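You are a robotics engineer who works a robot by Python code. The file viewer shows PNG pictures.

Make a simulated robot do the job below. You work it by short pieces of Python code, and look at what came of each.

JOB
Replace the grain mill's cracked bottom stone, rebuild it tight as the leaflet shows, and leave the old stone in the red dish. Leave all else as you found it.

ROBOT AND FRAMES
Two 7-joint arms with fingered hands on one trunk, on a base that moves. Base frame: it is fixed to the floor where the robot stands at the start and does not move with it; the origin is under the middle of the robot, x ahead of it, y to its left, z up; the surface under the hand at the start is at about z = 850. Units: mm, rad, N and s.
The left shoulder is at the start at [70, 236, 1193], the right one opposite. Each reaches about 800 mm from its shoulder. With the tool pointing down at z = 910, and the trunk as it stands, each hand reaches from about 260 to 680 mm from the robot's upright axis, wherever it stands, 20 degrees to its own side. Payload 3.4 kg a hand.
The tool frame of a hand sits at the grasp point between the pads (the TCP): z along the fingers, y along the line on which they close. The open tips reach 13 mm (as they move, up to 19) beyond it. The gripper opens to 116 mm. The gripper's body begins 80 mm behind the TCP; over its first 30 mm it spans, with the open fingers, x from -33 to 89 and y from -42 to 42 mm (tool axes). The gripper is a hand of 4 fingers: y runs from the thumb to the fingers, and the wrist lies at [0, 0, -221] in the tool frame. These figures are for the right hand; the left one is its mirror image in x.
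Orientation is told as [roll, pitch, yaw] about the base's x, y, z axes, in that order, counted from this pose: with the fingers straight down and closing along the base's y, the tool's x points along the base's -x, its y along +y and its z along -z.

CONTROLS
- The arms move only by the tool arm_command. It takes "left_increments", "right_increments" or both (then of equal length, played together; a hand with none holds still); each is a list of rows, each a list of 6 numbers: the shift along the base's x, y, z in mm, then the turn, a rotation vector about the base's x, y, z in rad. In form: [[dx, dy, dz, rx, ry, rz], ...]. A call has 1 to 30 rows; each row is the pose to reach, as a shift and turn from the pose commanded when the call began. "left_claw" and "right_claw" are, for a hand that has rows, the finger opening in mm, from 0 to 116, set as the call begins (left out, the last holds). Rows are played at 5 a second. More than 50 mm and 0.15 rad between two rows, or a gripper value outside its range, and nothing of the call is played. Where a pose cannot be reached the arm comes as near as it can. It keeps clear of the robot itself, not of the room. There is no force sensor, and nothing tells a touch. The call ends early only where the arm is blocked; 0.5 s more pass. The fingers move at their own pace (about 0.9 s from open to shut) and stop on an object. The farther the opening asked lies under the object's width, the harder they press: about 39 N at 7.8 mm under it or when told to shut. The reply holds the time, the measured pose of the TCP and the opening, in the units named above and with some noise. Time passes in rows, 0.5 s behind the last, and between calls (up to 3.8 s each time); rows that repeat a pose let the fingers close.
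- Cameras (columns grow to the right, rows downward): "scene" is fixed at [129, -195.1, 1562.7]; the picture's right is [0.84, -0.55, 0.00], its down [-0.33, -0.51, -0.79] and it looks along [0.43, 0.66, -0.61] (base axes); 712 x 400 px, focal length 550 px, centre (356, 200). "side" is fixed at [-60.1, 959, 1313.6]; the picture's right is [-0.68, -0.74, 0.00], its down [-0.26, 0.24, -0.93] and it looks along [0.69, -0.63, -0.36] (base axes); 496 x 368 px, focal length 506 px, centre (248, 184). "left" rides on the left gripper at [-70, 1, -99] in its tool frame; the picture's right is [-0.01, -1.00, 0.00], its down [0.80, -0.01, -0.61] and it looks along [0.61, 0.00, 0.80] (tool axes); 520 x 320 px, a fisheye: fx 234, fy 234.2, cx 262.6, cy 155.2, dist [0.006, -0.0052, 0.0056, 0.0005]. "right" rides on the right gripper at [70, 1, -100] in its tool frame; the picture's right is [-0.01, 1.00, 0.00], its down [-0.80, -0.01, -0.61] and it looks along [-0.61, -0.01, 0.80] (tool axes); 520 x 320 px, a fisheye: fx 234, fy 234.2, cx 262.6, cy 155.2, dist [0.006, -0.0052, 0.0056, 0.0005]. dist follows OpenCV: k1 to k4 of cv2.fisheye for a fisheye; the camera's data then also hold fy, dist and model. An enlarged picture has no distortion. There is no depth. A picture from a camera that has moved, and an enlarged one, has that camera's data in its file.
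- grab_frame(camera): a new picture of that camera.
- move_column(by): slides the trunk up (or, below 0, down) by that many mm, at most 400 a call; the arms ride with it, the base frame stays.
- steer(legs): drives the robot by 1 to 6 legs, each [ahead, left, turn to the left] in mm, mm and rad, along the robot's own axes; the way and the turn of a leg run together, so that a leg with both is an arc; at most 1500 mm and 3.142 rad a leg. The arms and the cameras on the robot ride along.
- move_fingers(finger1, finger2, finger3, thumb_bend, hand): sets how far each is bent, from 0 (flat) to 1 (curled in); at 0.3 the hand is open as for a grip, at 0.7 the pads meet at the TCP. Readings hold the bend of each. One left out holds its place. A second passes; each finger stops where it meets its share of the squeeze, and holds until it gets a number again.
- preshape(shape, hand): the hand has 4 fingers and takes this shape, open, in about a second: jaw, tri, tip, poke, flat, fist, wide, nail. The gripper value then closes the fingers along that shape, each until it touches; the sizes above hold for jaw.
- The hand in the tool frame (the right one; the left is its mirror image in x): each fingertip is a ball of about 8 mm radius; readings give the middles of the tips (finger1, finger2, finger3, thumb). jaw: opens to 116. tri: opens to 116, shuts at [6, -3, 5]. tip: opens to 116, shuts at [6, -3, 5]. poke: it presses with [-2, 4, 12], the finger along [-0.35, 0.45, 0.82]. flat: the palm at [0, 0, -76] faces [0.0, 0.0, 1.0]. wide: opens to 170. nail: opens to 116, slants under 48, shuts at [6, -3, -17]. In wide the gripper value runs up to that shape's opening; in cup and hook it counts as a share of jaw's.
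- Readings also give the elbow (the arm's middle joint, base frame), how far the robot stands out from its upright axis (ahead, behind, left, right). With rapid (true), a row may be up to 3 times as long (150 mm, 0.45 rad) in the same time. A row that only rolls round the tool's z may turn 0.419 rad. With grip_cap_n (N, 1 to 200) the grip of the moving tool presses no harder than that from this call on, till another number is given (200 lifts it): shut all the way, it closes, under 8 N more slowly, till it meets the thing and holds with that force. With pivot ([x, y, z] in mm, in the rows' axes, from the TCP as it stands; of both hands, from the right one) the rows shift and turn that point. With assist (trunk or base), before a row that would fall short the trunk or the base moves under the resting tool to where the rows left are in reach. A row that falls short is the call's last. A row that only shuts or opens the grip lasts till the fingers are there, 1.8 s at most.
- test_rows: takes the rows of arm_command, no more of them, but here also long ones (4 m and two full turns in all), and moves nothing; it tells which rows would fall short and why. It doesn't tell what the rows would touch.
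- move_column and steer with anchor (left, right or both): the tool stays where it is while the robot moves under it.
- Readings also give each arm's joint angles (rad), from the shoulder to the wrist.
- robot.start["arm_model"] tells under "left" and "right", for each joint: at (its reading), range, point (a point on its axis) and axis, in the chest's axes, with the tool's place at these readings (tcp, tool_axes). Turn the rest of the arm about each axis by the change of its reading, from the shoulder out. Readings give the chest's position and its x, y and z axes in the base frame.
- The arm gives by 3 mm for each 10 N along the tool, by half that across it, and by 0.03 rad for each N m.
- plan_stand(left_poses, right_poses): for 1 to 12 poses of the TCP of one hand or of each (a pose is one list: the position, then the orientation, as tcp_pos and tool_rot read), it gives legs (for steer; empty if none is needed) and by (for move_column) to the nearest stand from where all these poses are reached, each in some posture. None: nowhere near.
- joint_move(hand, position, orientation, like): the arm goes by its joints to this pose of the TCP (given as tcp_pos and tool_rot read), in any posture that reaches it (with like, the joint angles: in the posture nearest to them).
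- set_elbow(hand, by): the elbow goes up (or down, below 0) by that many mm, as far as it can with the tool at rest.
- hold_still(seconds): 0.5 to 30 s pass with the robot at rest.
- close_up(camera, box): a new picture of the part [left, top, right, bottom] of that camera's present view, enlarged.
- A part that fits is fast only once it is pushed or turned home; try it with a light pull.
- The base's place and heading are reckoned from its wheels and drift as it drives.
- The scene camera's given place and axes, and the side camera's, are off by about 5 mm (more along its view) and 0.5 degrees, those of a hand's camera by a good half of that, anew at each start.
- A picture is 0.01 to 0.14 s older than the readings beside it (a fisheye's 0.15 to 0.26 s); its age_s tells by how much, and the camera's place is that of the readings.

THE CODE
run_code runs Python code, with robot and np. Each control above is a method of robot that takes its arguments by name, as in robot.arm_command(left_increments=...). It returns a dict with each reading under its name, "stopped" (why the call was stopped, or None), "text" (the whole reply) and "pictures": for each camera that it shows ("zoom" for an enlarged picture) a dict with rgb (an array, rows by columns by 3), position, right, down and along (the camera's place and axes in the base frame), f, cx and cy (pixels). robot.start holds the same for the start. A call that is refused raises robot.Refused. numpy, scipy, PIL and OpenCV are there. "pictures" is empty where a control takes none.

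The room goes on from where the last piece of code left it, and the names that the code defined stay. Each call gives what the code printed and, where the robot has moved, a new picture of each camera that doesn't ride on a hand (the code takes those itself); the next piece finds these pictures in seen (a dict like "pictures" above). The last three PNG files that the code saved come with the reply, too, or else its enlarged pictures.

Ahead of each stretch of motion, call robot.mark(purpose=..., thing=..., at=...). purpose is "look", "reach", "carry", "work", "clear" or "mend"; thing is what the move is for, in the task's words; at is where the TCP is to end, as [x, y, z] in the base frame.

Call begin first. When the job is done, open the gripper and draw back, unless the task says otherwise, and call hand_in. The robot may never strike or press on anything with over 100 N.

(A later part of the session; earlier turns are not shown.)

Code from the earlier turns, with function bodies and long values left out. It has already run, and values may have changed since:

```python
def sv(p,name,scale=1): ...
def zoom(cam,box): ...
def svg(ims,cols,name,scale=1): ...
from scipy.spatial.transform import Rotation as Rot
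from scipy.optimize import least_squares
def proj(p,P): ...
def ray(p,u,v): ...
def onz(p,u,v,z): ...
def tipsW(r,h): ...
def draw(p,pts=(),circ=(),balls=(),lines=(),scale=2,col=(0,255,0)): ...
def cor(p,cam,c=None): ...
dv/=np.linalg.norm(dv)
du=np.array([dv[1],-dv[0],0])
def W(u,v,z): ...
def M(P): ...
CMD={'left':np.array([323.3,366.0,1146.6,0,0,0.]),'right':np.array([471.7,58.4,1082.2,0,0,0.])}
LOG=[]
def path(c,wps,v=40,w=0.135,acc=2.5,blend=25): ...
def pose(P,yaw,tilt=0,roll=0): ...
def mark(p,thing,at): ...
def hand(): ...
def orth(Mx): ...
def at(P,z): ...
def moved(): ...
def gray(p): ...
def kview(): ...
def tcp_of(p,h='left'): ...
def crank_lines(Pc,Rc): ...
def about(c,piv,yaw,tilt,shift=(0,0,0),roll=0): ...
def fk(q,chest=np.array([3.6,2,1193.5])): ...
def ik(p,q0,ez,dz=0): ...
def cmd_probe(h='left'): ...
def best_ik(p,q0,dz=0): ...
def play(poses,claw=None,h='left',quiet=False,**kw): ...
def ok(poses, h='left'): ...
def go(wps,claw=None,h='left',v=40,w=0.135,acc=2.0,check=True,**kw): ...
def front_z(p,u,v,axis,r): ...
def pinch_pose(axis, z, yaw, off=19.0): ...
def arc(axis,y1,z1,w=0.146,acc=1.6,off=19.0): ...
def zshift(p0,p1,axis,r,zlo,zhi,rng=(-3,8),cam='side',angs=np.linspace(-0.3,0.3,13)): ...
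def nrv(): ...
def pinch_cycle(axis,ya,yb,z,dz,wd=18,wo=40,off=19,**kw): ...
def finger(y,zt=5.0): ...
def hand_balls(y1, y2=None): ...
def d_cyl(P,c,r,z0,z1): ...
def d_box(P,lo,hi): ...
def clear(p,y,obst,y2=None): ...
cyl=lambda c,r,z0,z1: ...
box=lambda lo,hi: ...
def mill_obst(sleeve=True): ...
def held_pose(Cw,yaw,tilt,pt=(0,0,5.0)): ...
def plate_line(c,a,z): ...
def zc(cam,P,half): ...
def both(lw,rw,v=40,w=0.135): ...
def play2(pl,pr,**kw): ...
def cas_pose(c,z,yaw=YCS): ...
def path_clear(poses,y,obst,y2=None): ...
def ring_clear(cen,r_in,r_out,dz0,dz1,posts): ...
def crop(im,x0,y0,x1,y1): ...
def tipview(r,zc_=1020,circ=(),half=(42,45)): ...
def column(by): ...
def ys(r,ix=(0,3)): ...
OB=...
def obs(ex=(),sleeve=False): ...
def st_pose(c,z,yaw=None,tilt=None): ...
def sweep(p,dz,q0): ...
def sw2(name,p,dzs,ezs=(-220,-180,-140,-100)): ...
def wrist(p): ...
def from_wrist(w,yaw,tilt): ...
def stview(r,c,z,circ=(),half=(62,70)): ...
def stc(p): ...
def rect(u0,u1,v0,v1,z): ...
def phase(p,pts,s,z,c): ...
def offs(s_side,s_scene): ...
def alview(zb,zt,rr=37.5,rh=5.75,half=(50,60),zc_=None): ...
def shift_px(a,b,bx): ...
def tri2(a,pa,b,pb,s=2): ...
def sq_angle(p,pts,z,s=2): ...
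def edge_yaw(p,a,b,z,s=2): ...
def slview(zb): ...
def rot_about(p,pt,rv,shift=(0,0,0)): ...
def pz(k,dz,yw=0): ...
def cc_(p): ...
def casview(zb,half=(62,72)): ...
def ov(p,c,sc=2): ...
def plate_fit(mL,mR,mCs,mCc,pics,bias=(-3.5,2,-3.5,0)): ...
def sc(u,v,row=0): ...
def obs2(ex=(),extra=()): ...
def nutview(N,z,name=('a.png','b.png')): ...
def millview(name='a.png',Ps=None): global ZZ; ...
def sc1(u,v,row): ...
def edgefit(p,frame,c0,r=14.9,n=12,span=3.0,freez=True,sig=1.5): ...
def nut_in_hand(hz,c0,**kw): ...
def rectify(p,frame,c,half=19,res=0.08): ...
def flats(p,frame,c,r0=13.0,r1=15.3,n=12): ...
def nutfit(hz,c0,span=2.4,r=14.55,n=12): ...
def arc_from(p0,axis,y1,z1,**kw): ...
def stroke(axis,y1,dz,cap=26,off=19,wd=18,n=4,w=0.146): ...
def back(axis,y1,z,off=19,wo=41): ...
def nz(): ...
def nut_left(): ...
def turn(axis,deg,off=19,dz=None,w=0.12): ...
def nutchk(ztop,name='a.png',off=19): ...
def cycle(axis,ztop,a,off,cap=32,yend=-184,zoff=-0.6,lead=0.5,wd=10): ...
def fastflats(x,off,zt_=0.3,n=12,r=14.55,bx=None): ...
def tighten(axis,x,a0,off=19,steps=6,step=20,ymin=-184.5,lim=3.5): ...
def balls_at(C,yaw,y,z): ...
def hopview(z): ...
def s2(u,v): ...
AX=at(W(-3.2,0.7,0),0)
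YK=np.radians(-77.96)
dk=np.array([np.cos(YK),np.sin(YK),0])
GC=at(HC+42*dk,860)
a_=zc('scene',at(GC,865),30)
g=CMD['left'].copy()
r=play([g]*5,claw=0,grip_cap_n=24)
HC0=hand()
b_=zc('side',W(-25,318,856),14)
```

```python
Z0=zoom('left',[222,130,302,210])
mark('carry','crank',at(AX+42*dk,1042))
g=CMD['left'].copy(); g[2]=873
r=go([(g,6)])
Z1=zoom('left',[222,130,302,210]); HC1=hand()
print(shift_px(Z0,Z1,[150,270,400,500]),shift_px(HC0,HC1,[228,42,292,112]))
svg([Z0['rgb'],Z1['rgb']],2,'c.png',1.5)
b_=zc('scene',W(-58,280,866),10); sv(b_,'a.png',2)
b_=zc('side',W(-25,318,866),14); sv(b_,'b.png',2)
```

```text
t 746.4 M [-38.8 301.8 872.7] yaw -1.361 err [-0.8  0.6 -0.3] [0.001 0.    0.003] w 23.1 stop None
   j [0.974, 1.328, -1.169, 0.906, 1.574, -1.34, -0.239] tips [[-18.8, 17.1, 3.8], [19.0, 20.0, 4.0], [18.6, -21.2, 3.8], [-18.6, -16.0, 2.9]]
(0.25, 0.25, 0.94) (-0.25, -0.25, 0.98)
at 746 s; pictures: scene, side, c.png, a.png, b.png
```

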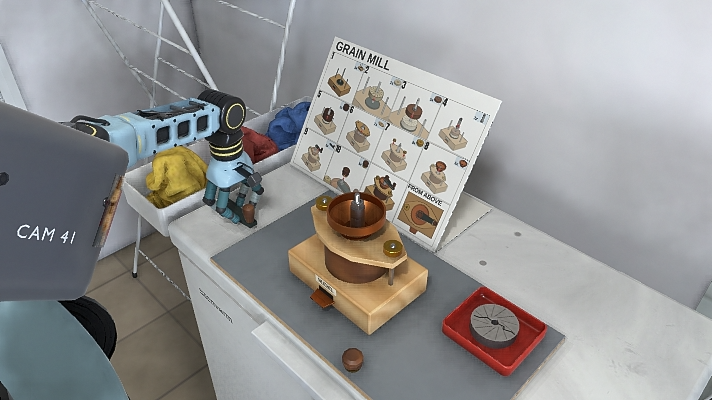

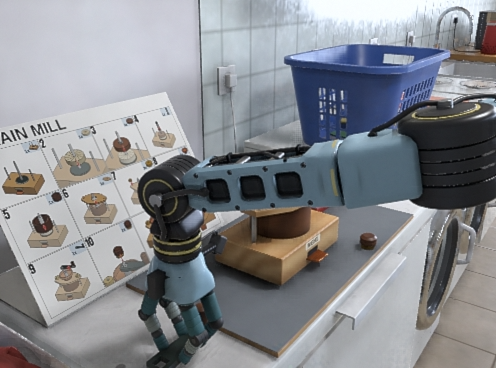

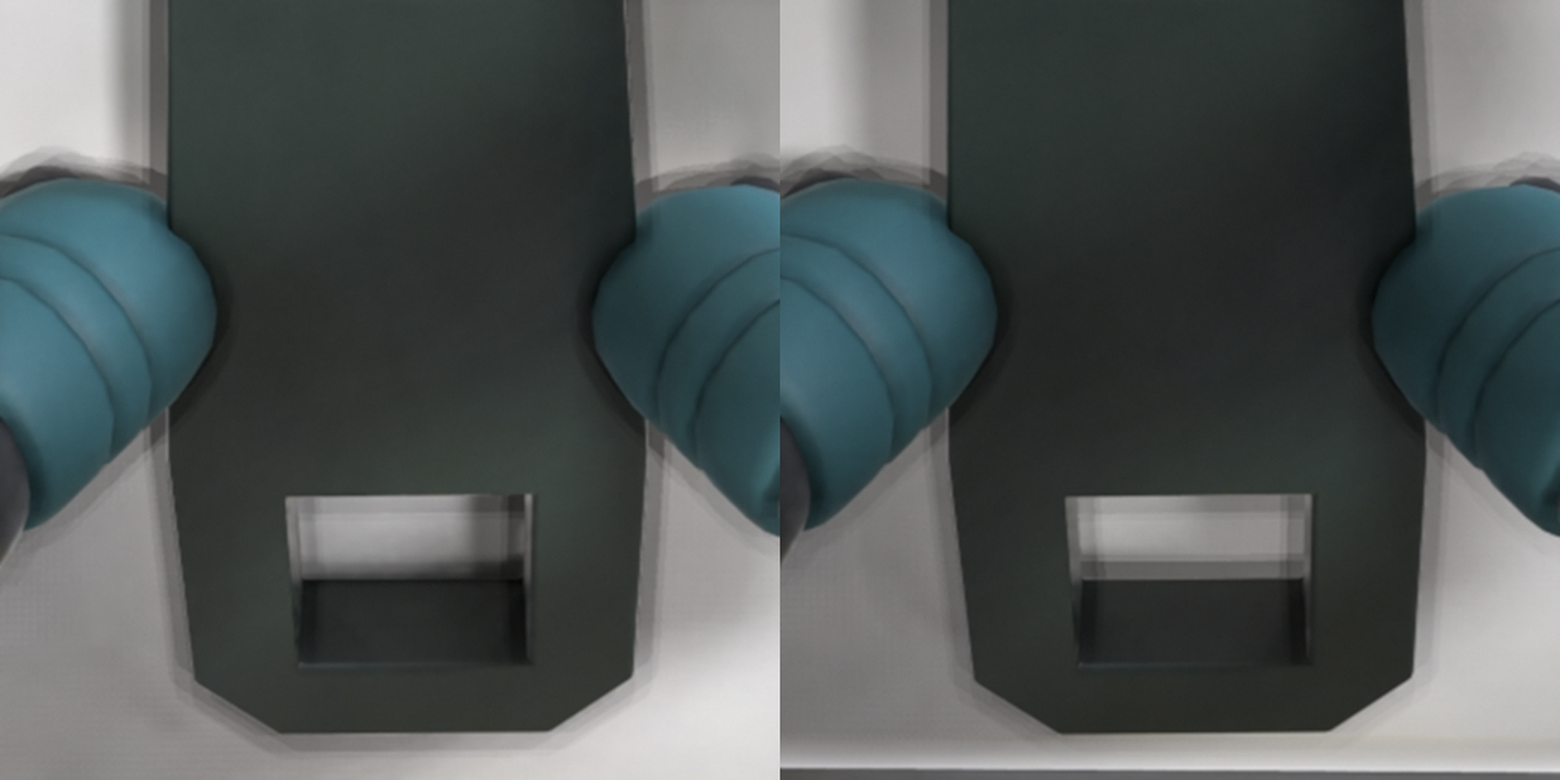

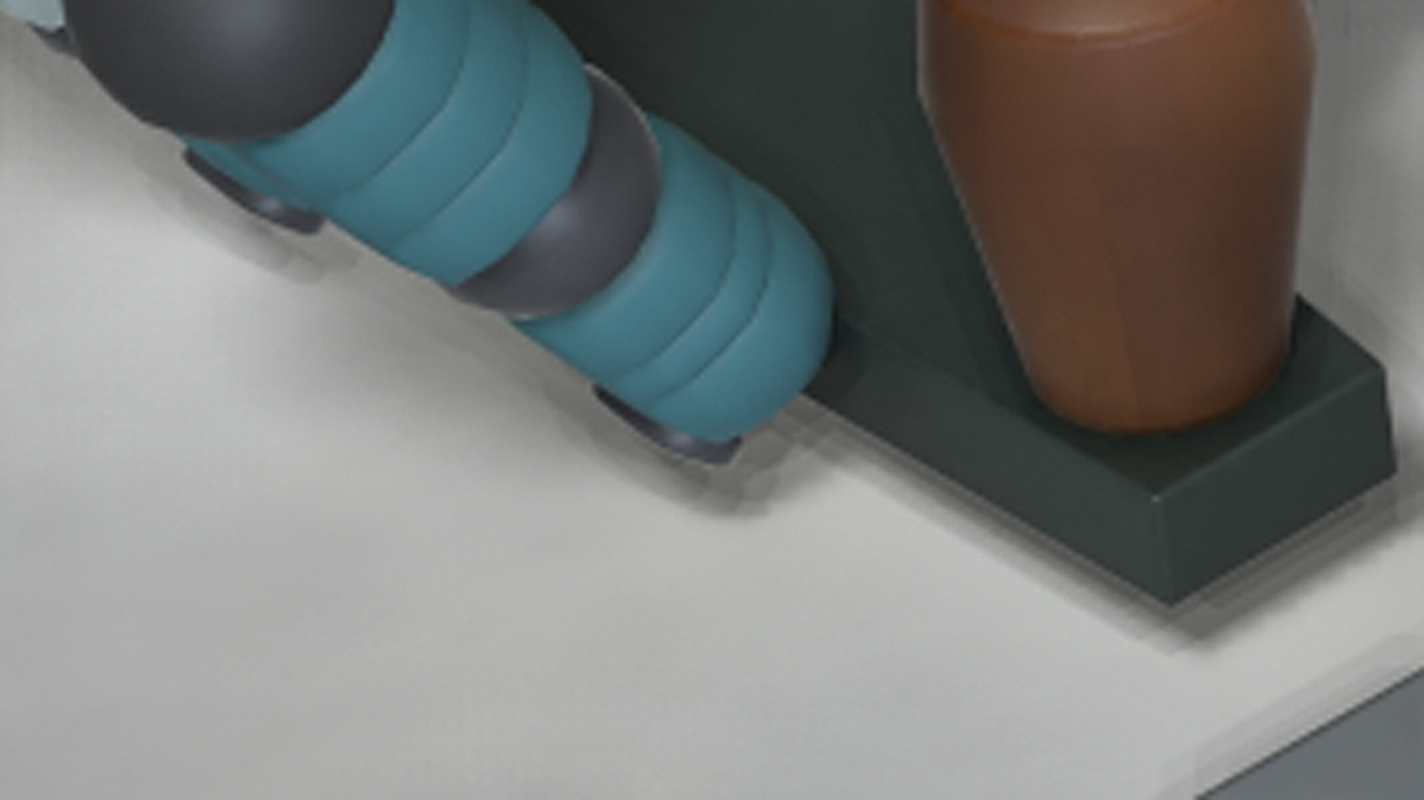

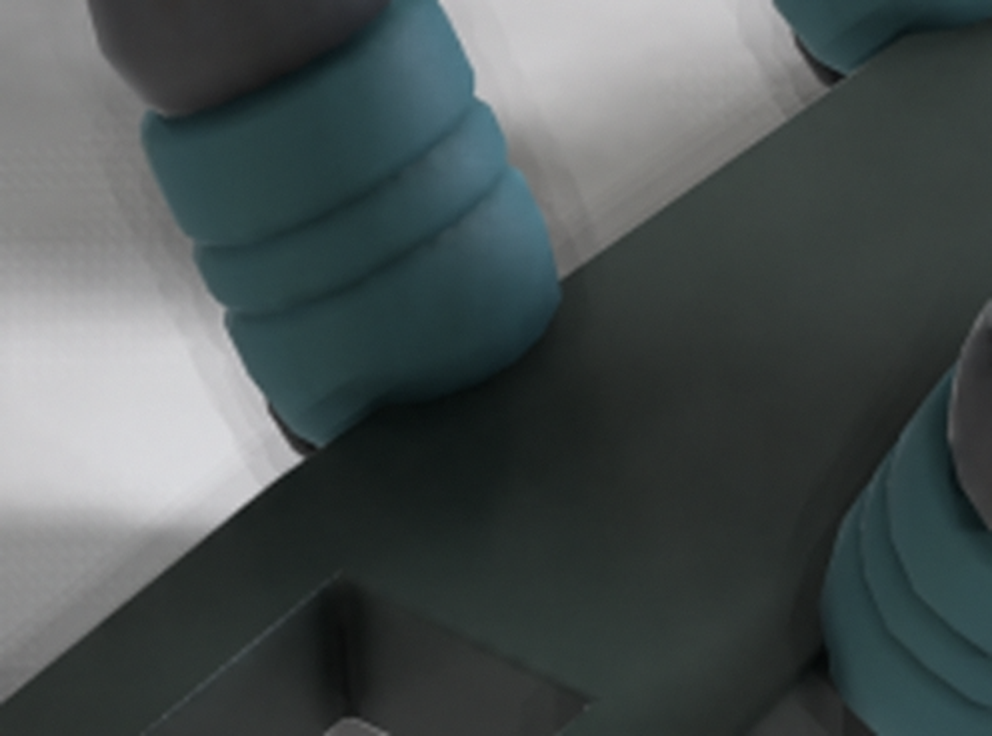

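```python
Pn,Rn=tcp_of(Z1); pc=cor(Z1,'left')
def on_tool(p,fr,u,v,zt):
    O,Rm=fr; o=Rm.T@(p['position']-O); d=Rm.T@ray(p,u,v); return o+d*(zt-o[2])/d[2]
for zt_ in (2.5,3.7,5):
    C=np.array([on_tool(pc,(Pn,Rn),u/1.5,v/1.5,zt_) for u,v in ((286,495),(536,493),(531,664),(298,665))])
    print(zt_,C.mean(0).round(2),np.linalg.norm(C-np.roll(C,1,0),axis=1).round(2),np.degrees(np.arctan2(*(C[1]-C[0])[[0,1]])).round(2),np.degrees(np.arctan2(*(C[2]-C[3])[[0,1]])).round(2))
hc=cor(HC1,'left'); fr=tcp_of(HC1)
E=np.array([on_tool(hc,fr,u/2,v/2,3.7) for u,v in ((482,73),(557,72))]); print(E.round(1),E.mean(0))
A_=zc('scene',at(GC,875),30); sv(A_,'a.png',2); print(M(Pn))
```

```text
2.5 [40.37 -1.94  2.5 ] [16.41 16.43 16.5  16.35] -179.06 -179.37
3.7 [41.61 -1.97  3.7 ] [16.59 16.61 16.68 16.54] -179.06 -179.37
5 [42.96 -2.    5.  ] [16.8  16.81 16.88 16.74] -179.06 -179.37
[[-53.8   9.7   3.7]
 [-54.1  -6.9   3.7]] [-53.919   1.404   3.7  ]
[-40.065 302.254 873.062]
at 746 s; pictures: a.png
```

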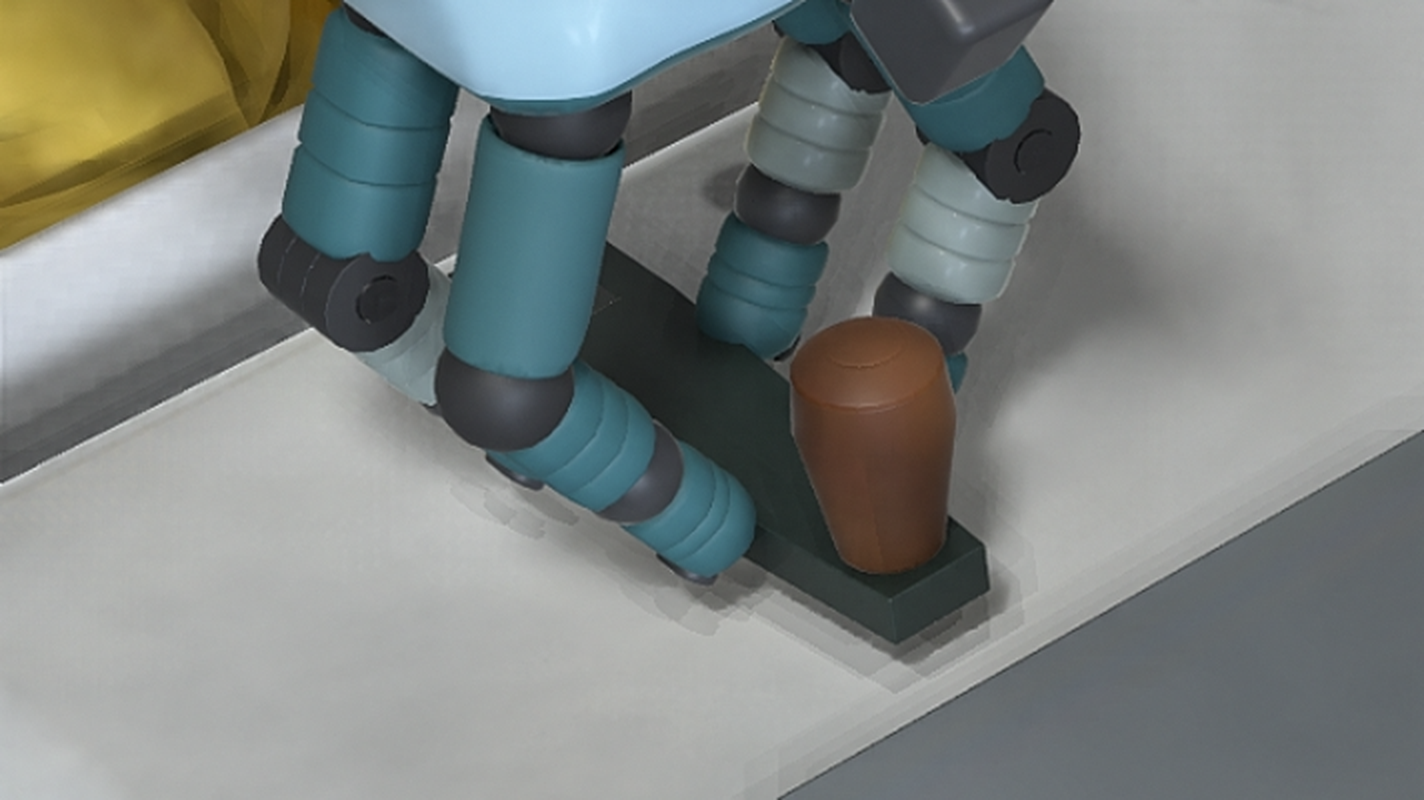

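```python
def crank_pose(C,z,yaw): 
    return pose(at(C,z)+40.5*np.array([np.cos(yaw),np.sin(yaw),0])+1.9*np.array([-np.sin(yaw),np.cos(yaw),0]),yaw)
YQ=np.radians(-72.6)
r=column(55)
Z2=zoom('left',[222,130,302,210]); s=shift_px(Z1,Z2,[130,420,420,500]); print(s)
assert abs(s[0])<3 and abs(s[1])<3
c=CMD['left'].copy()
t=crank_pose(AX+np.array([0.5,1.4,0]),1055,YQ)
u1=pose(W(-33,205,1020),YK); u2=pose(W(-12,70,1082),YQ); u3=t.copy(); u3[2]=1082
pp=path(c,[u1,u2,(u3,30),(u3+np.array([0,0,-4,0,0,0]),4),(t,10)],v=36)
print(len(pp),ok(pp))
for p in pp: print(M(p[:3]).round(0),end=' ')
r=play(pp)
Z3=zoom('left',[222,130,302,210]); print(shift_px(Z1,Z3,[130,440,420,500])); sv(Z3,'c.png',2)
def sq(C,z,ang,half):
    a=np.radians(ang)+np.pi/4+np.arange(5)*np.pi/2
    return at(C,z)+half*np.sqrt(2)*np.c_[np.cos(a),np.sin(a),0*a]
def crankview(ztop,ang=19):
    a=zc('side',at(AX,ztop-6),17); b=zc('scene',at(AX,ztop-6),20)
    for p,n in ((a,'a.png'),(b,'b.png')):
        sv({'rgb':draw(p,lines=[sq(AX,ztop,ang,8.22)],circ=[(at(AX,1053.9),3)])},n)
    return a,b
a_,b_=crankview(1052.3)
```

```text
t 747.6 M [-38.6 300.7 927. ] yaw -1.361 err [-0.4 -0.4 -1. ] [-0.001 -0.     0.003] w 23.1 stop None
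   j [1.047, 1.337, -1.274, 0.906, 1.611, -1.325, -0.241] tips [[-18.8, 17.1, 3.8], [19.0, 20.0, 4.0], [18.6, -21.2, 3.8], [-18.6, -16.0, 2.9]]
   chest [2.2, 0.7, 1258.6] travel [-765.0, 175.0]
(0.5, 0.0, 0.96)
18 True
[-38. 296. 933.] [-37. 282. 946.] [-36. 259. 969.] [-35. 234. 992.] [ -32.  207. 1014.] [ -29.  178. 1032.] [ -24.  147. 1047.] [ -19.  116. 1061.] [ -14.   85. 1073.] [ -10.   55. 1080.] [  -6.   26. 1082.] [  -2.   -2. 1082.] [   1.  -25. 1081.] [   3.  -37. 1078.] [   3.  -38. 1071.] [   3.  -38. 1062.] [   3.  -38. 1057.] [   3.  -38. 1055.] t 751.6 M [   2.3  -38.  1054.6] yaw -1.267 err [-0.8  0.  -0.4] [ 0.005 -0.002 -0.002] w 0.0 stop None
   j [1.323, 0.977, -1.164, 1.527, 1.417, -1.761, 0.808] tips [[-19.6, 4.7, 5.0], [18.3, 4.0, 4.2], [18.7, -4.7, 4.2], [-19.2, -4.0, 3.9]]
(0.0, -8.0, 0.41)
at 752 s; pictures: scene, side, c.png, a.png, b.png
```

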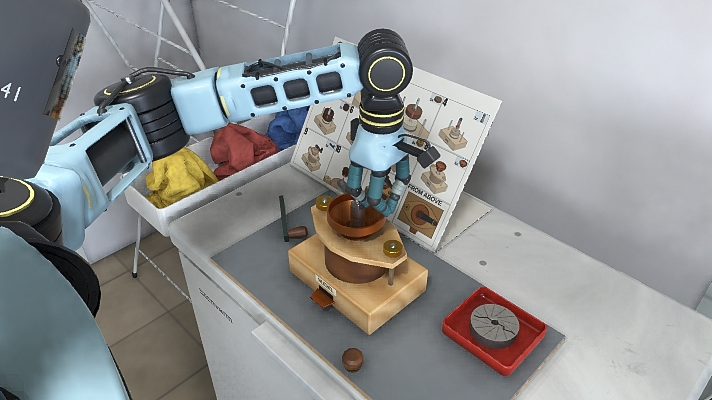

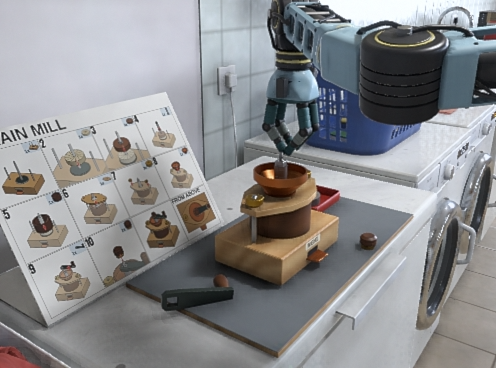

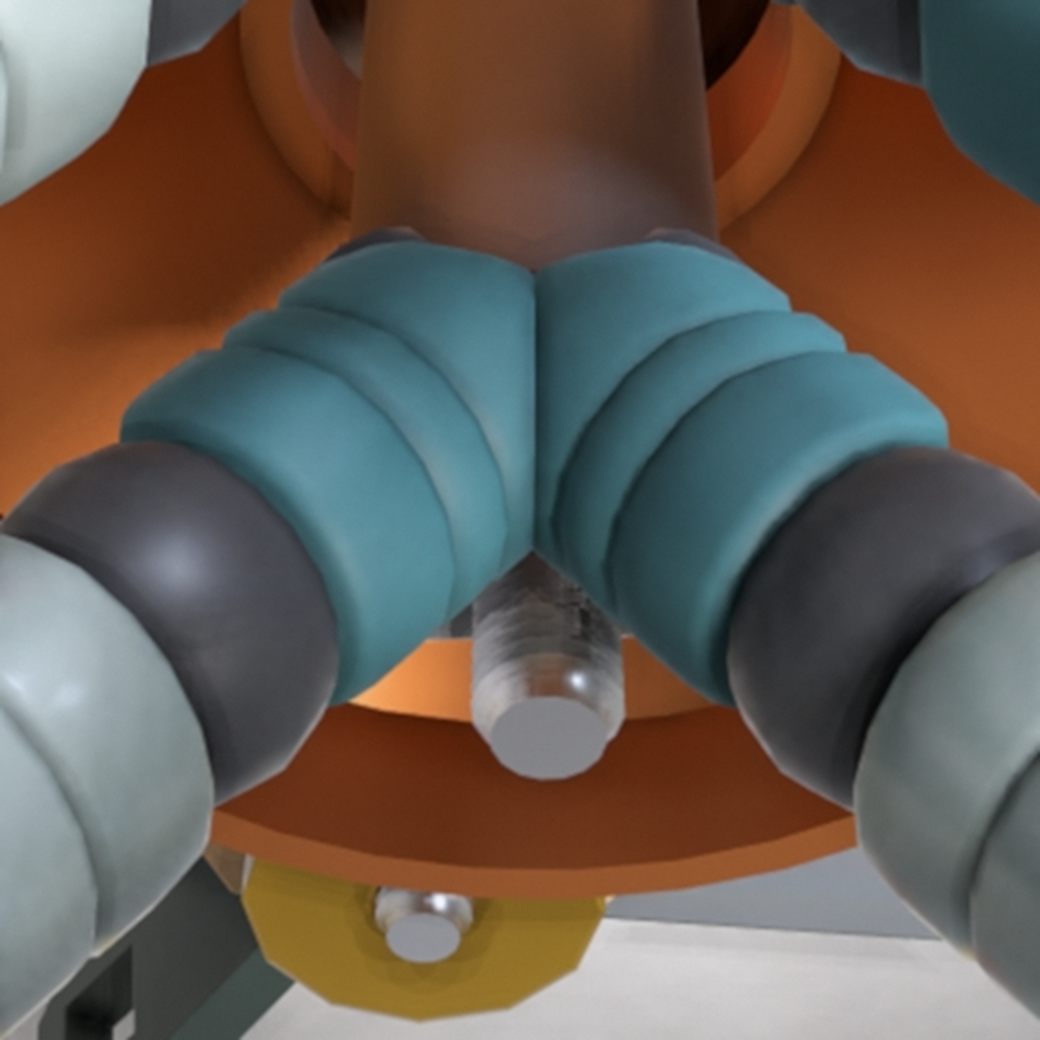

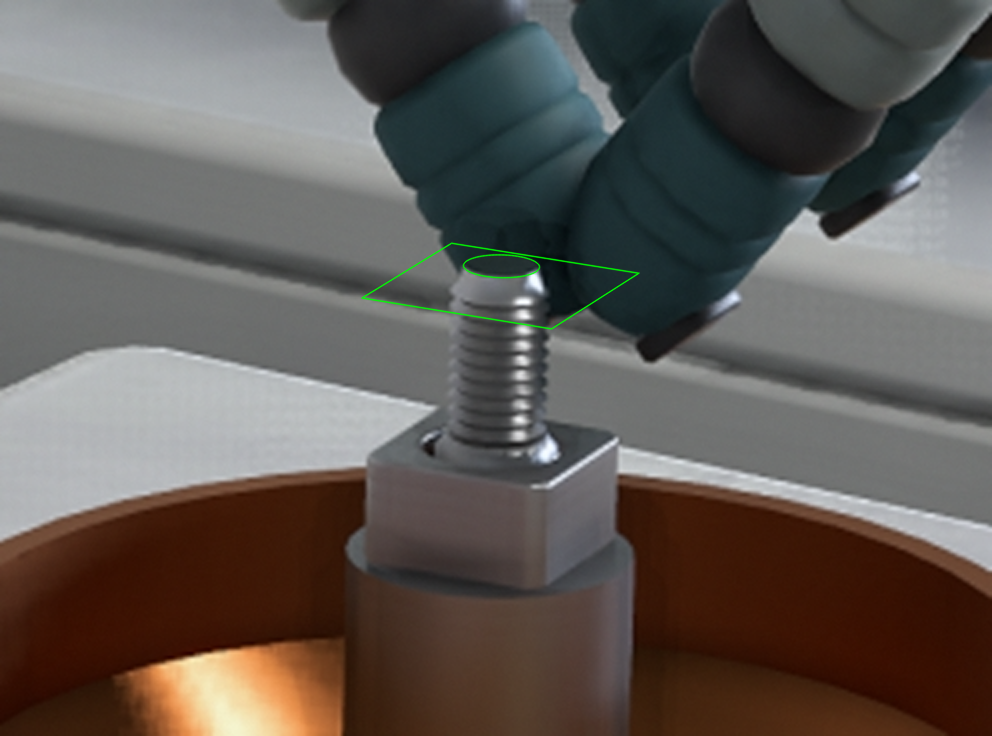

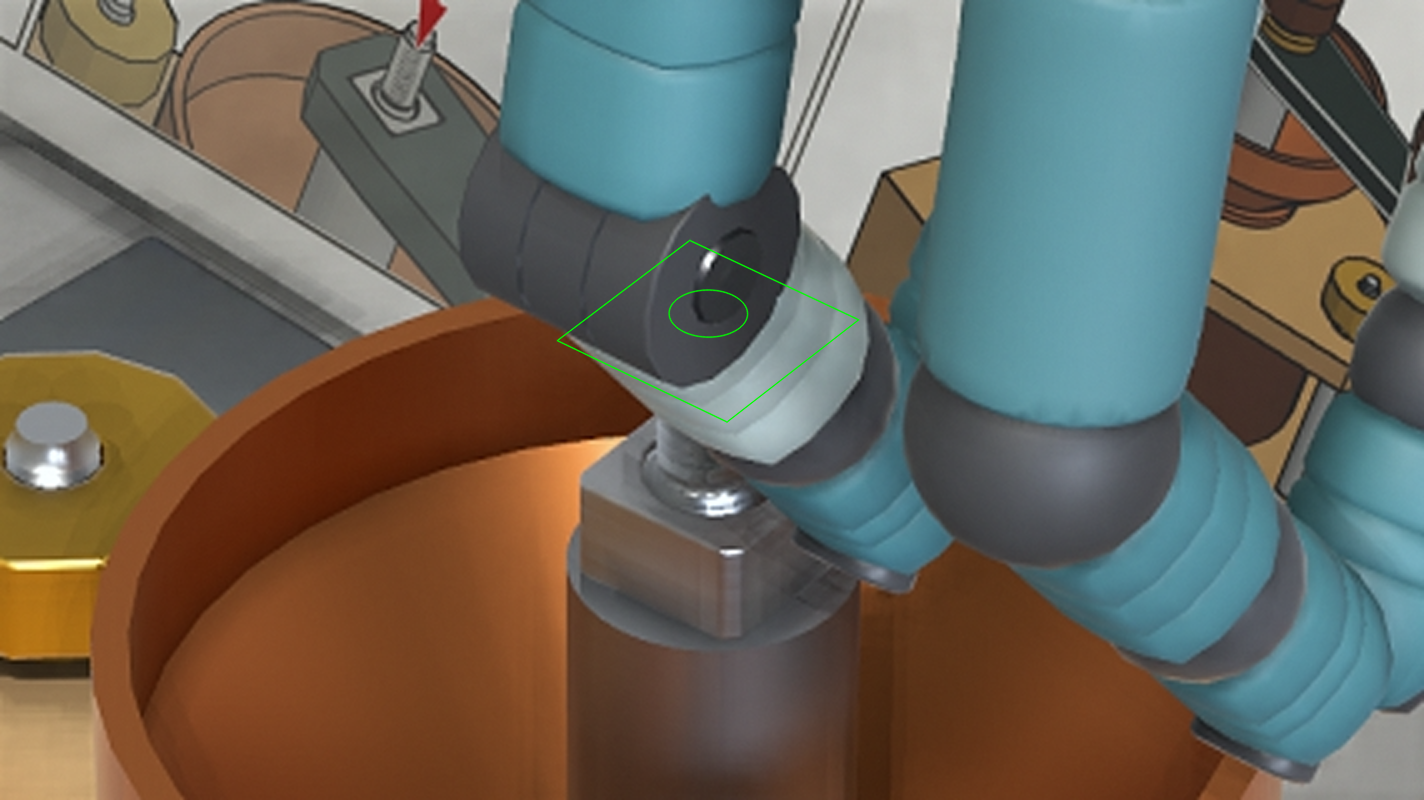

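```python
moved()
DA=zoom('scene',[255,185,335,255]); DB=zoom('side',[150,262,250,322])
DA=cor(DA,'scene'); DB=cor(DB,'side')
sv(DA,'a.png',2); sv(DB,'b.png',2); sv(hand(),'c.png',2)
```

```text
base shift px (0.5 mm each) [(0, 0, 0.96), (-1, 0, 0.99), (0, 2, 0.99)]
at 752 s; pictures: a.png, b.png, c.png
```

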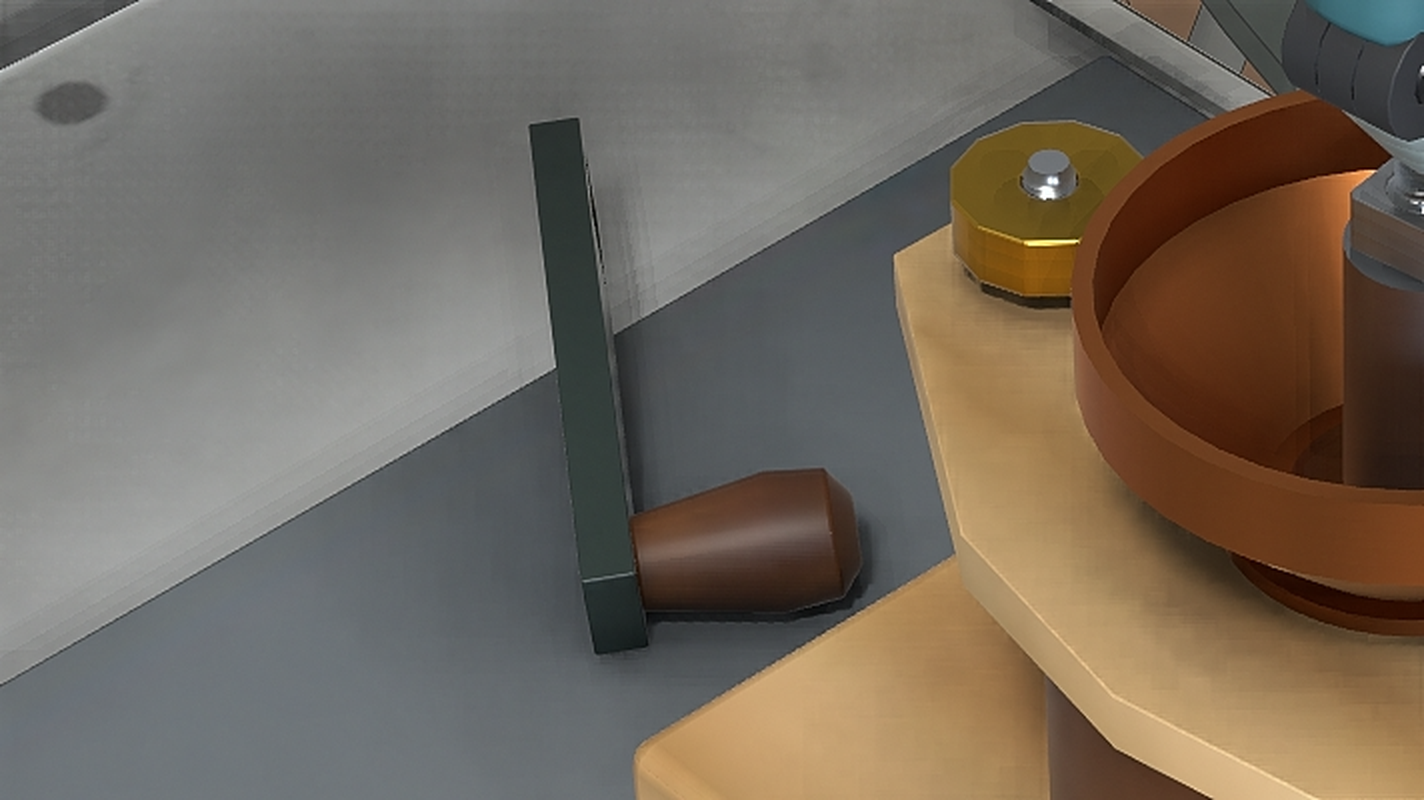

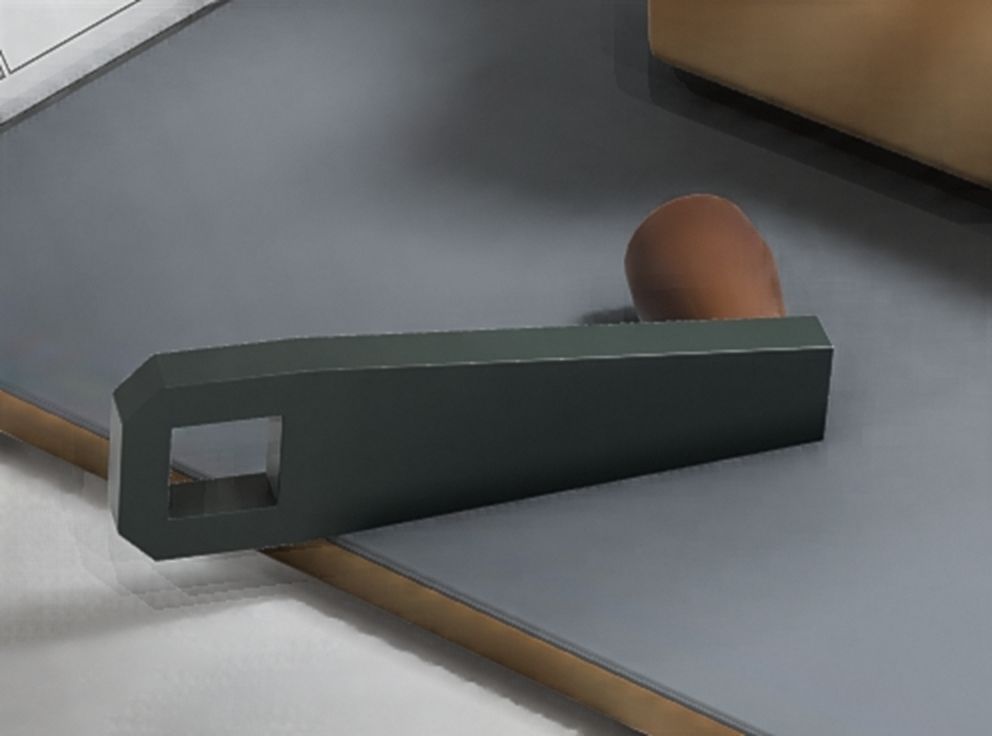

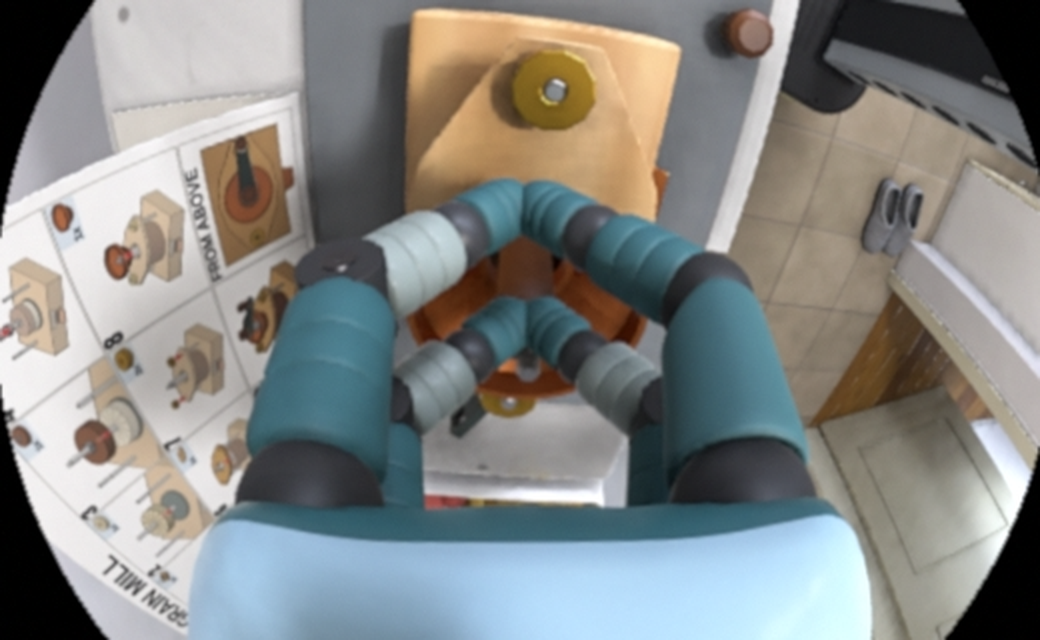

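```python
obsA=[((95.3,-8.9,0),(583,581)),((95.3,-8.9,9),(635,573)),((95.3,8.9,0),(596,653)),((95.3,8.9,9),(647,645)),((-10.2,-15.5,0),(530,126)),((-10.2,-15.5,9),(579,119))]
obsB=[((95.3,-8.9,0),(832,348)),((95.3,-8.9,9),(818,316)),((95.3,8.9,0),(823,439)),((-10.2,-15.5,0),(164,387)),((-10.2,-15.5,9),(158,354)),((-10.2,15.5,0),(158,560)),((-15.7,10,0),(120,531)),((-8.2,-8.2,0),(172,429)),((8.2,-8.2,0),(282,416)),((8.2,8.2,0),(278,504)),((-8.2,8.2,0),(169,518))]
def fit_rigid(sets,x0):
    def res(x):
        Rr=Rot.from_rotvec(x[3:]); o=[]
        for p,ob in sets:
            o.append((proj(p,Rr.apply([a for a,b in ob])+x[:3])*2-0.5-np.array([b for a,b in ob])).ravel())
        return np.concatenate(o)
    f=least_squares(res,x0); print('rms',np.sqrt((f.fun**2).mean()).round(2),np.abs(f.fun).max().round(1)); return f.x[:3],Rot.from_rotvec(f.x[3:]).as_matrix()
X0=np.array([-0.5,-0.866,0]); Y0=np.array([0,0,-1.]); R0=np.c_[X0,Y0,np.cross(X0,Y0)]
KO,KR=fit_rigid([(DA,obsA),(DB,obsB)],np.r_[W(20,240,876),Rot.from_matrix(R0).as_rotvec()])
print(M(KO),KR.round(3),np.degrees(np.arctan2(KR[1,0],KR[0,0])))
for q in ((95.3,8.9,0),(11.4,15.5,0),(11.4,15.5,9),(95.3,8.9,9),(85,0,45),(18,-15,4.5),(56,-12,4.5)): print(q,M(KO+KR@np.array(q)).round(1))
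# mat's left edge
for uv in ((0,688),(555,369),(616,335),(1107,57)): print(M(onz(DA,uv[0]/2,uv[1]/2,860.2)).round(1))
for uv in ((0,388),(330,538),(745,736)): print(M(onz(DB,uv[0]/2,uv[1]/2,860.2)).round(1))
for uv in ((0,432),(260,550),(668,736)): print('foot',M(onz(DB,uv[0]/2,uv[1]/2,850.3)).round(1))
```

```text
rms 1.71 5.2
[ 28.899 247.122 877.202] [[-0.389  0.097  0.916]
 [-0.917  0.05  -0.395]
 [-0.084 -0.994  0.069]] -112.99235653173619
(95.3, 8.9, 0) [-25.1 169.9 860.3]
(11.4, 15.5, 0) [ 24.  238.3 860.8]
(11.4, 15.5, 9) [ 31.3 233.1 861.5]
(95.3, 8.9, 9) [-17.8 164.7 861. ]
(85, 0, 45) [ 16.4 151.8 873.2]
(18, -15, 4.5) [ 20.6 229.4 890.9]
(56, -12, 4.5) [ -1.  198.6 884.7]
[-99.4 232.9 860.2]
[ 17.6 233.  860.2]
[ 31.2 232.8 860.2]
[148.8 231.9 860.2]
[ 91.8 234.3 860.2]
[ 21.1 234.1 860.2]
[-60.2 235.4 860.2]
foot [ 94.1 233.  850.3]
foot [ 37.8 232.4 850.3]
foot [-42.8 231.7 850.3]
at 752 s; pictures: none, as the robot has not moved
```

```python
import inspect
print(list(OB.keys()), CMD['left'], KO, KR, M(KO))
a=robot.grab_frame(camera='side')['pictures']['side']; b=robot.grab_frame(camera='scene')['pictures']['scene']
sv(a,'a.png',2); sv(b,'b.png',2)
c=zc('side',W(10,240,875),110); sv(c,'c.png',2)
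```

```text
['casing', 'nutL', 'nutR', 'handle', 'crank', 'hopper', 'knob', 'dish', 'spout', 'mat', 'old'] [ 520.514  329.498 1055.       0.       0.      -1.267] [484.776 613.764 877.202] [[-0.389  0.097  0.916]
 [-0.917  0.05  -0.395]
 [-0.084 -0.994  0.069]] [ 28.899 247.122 877.202]
at 752 s; pictures: a.png, b.png, c.png
```

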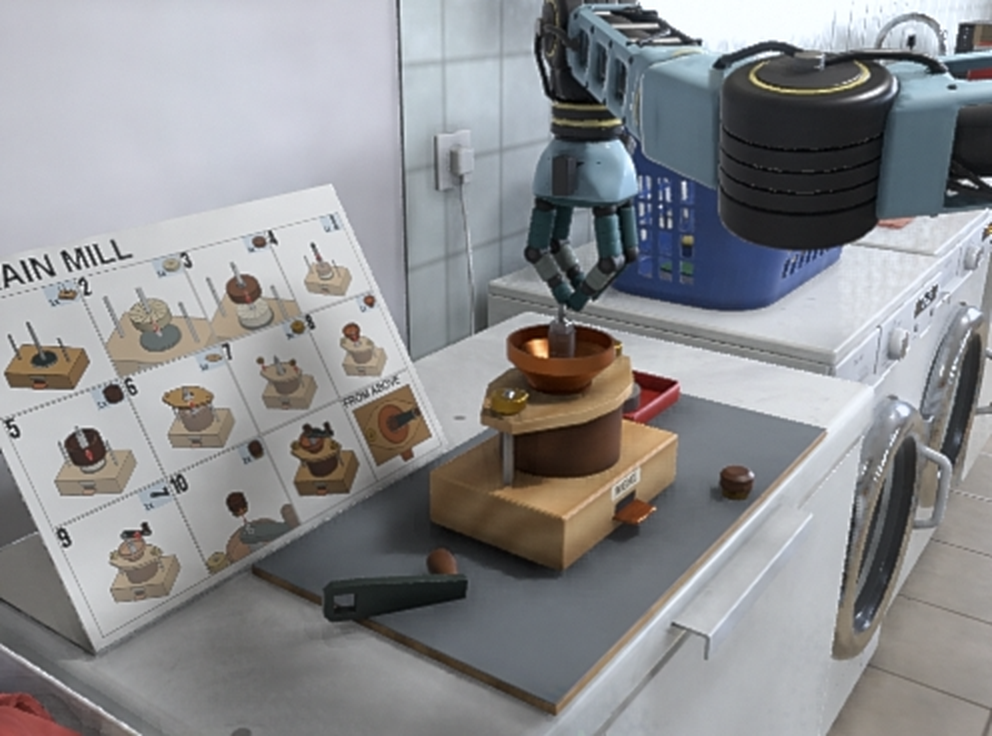

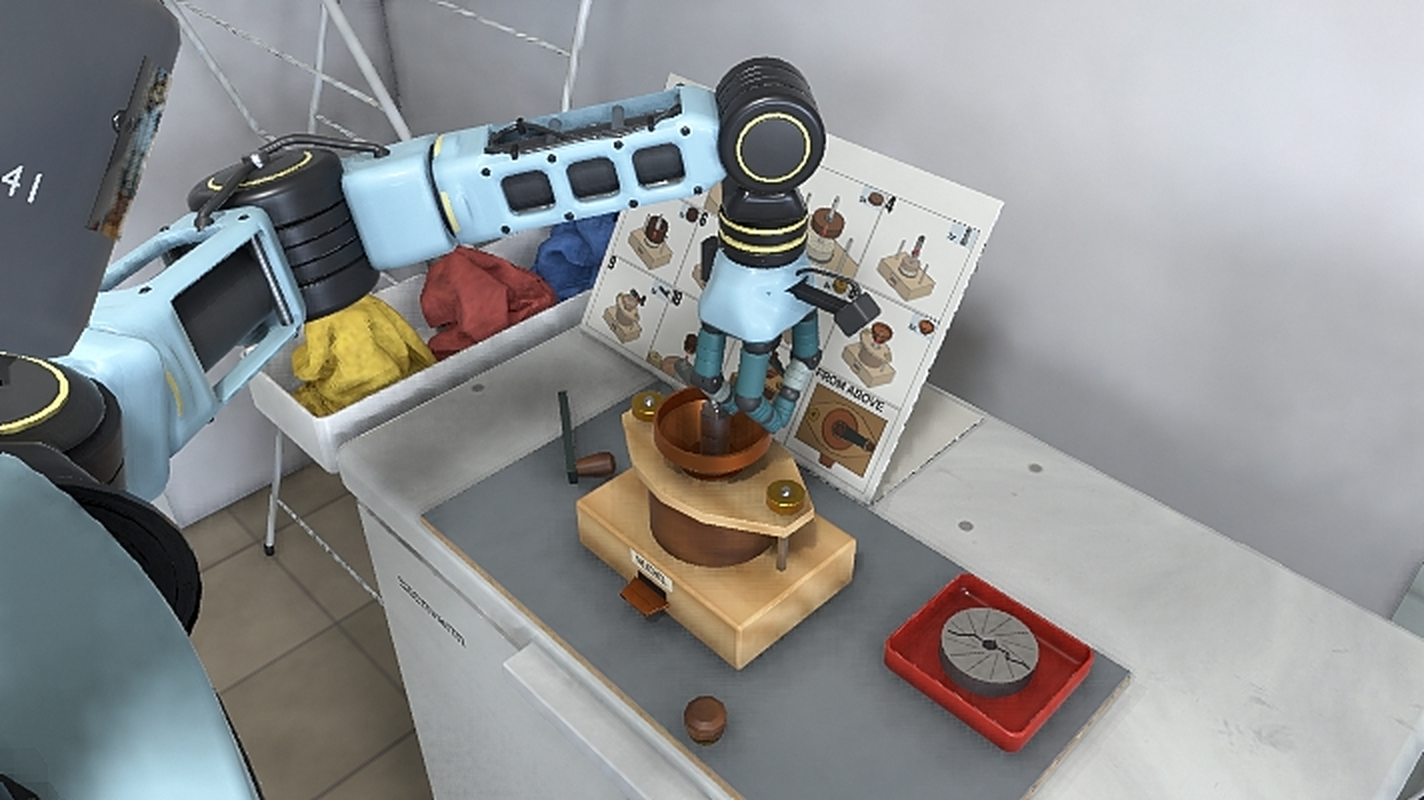

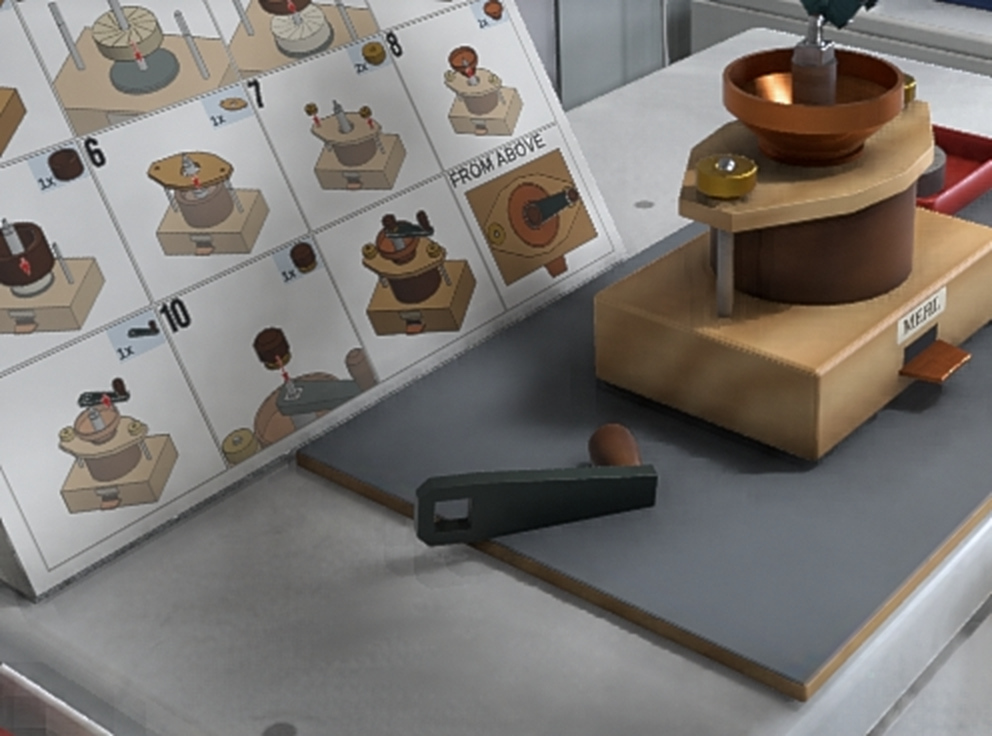

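```python
OUTL=np.array([[-15.7,-9.8],[-10,-15.5],[11.4,-15.5],[95.3,-8.9],[95.3,8.9],[11.4,15.5],[-10,15.5],[-15.7,9.8],[-15.7,-9.8]])
def crank_lines(O,Rm):
    ls=[]
    for z in (0,9):
        ls.append(O+np.c_[OUTL,np.full(len(OUTL),z)]@Rm.T)
        h=8.2*np.array([[1,1],[1,-1],[-1,-1],[-1,1],[1,1]]); ls.append(O+np.c_[h,np.full(5,z)]@Rm.T)
    t=np.linspace(0,2*np.pi,24)
    ls.append(O+np.c_[85+12*np.cos(t),12*np.sin(t),36+0*t]@Rm.T)
    return ls
def crank_obs(O,Rm):
    def arm(P):
        q=(P-O)@Rm; hw=np.interp(q[:,0],[-15.7,-10,11.4,95.3],[9.8,15.5,15.5,8.9])
        d=np.c_[np.maximum(-15.7-q[:,0],q[:,0]-95.3),np.abs(q[:,1])-hw,np.abs(q[:,2]-4.5)-4.5]
        return np.linalg.norm(np.maximum(d,0),axis=1)+np.minimum(d.max(1),0)
    def hd(P):
        q=(P-O)@Rm; d=np.c_[np.hypot(q[:,0]-85,q[:,1])-12,np.abs(q[:,2]-27)-18]
        return np.linalg.norm(np.maximum(d,0),axis=1)+np.minimum(d.max(1),0)
    return [('arm',arm,None),('handle',hd,None)]
a=zc('side',KO+KR@[40,0,10],70); b=zc('scene',KO+KR@[40,0,10],70)
sv({'rgb':draw(a,lines=crank_lines(KO,KR))},'a.png'); sv({'rgb':draw(b,lines=crank_lines(KO,KR))},'b.png')
yk=np.arctan2(KR[1,0],KR[0,0]); G=KO+KR@[37,0,4.5]; print(np.degrees(yk),M(G))
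GP=pose(at(G,882),yk)
c=CMD['left'].copy()
w1=c.copy(); w1[2]=1088
w2=pose(W(6,120,1085),-1.7)
w3=pose(at(G,935),yk)
p=path(c,[(w1,25),(w2,48),(w3,48)],w=0.135,acc=2.0)
o=obs2(ex=('crank','handle'))+crank_obs(KO,KR)
print(len(p),path_clear(p[2:],28,o)[:5],ok(p))
print(clear(GP,26,o)[:5])
for q in p: print(M(q[:3]).round(0),round(q[5],2))
```

```text
-112.99235653173619 [ 11.223 214.427 874.4  ]
11 [(-13.4, 'arm', 'mid'), (-6.2, 'spindle', 'tip'), (-1.5, 'sleeve', 'mid'), (3.2, 'hopper', 'prox'), (15.8, 'mat', 'prox')] True
[(-32.1, 'mat', 'prox'), (2.1, 'arm', 'tip'), (17.3, 'handle', 'tip'), (87.1, 'base', 'tip'), (106.2, 'studL', 'tip')]
[   3.  -38. 1060.] -1.27
[   3.  -35. 1075.] -1.28
[   4.  -12. 1086.] -1.34
[   4.   30. 1087.] -1.45
[   5.   75. 1086.] -1.58
[   6.  115. 1075.] -1.69
[   7.  144. 1046.] -1.77
[   9.  168. 1008.] -1.84
[ 10. 192. 970.] -1.91
[ 11. 209. 944.] -1.96
[ 11. 214. 935.] -1.97
at 752 s; pictures: scene, side, a.png, b.png
```

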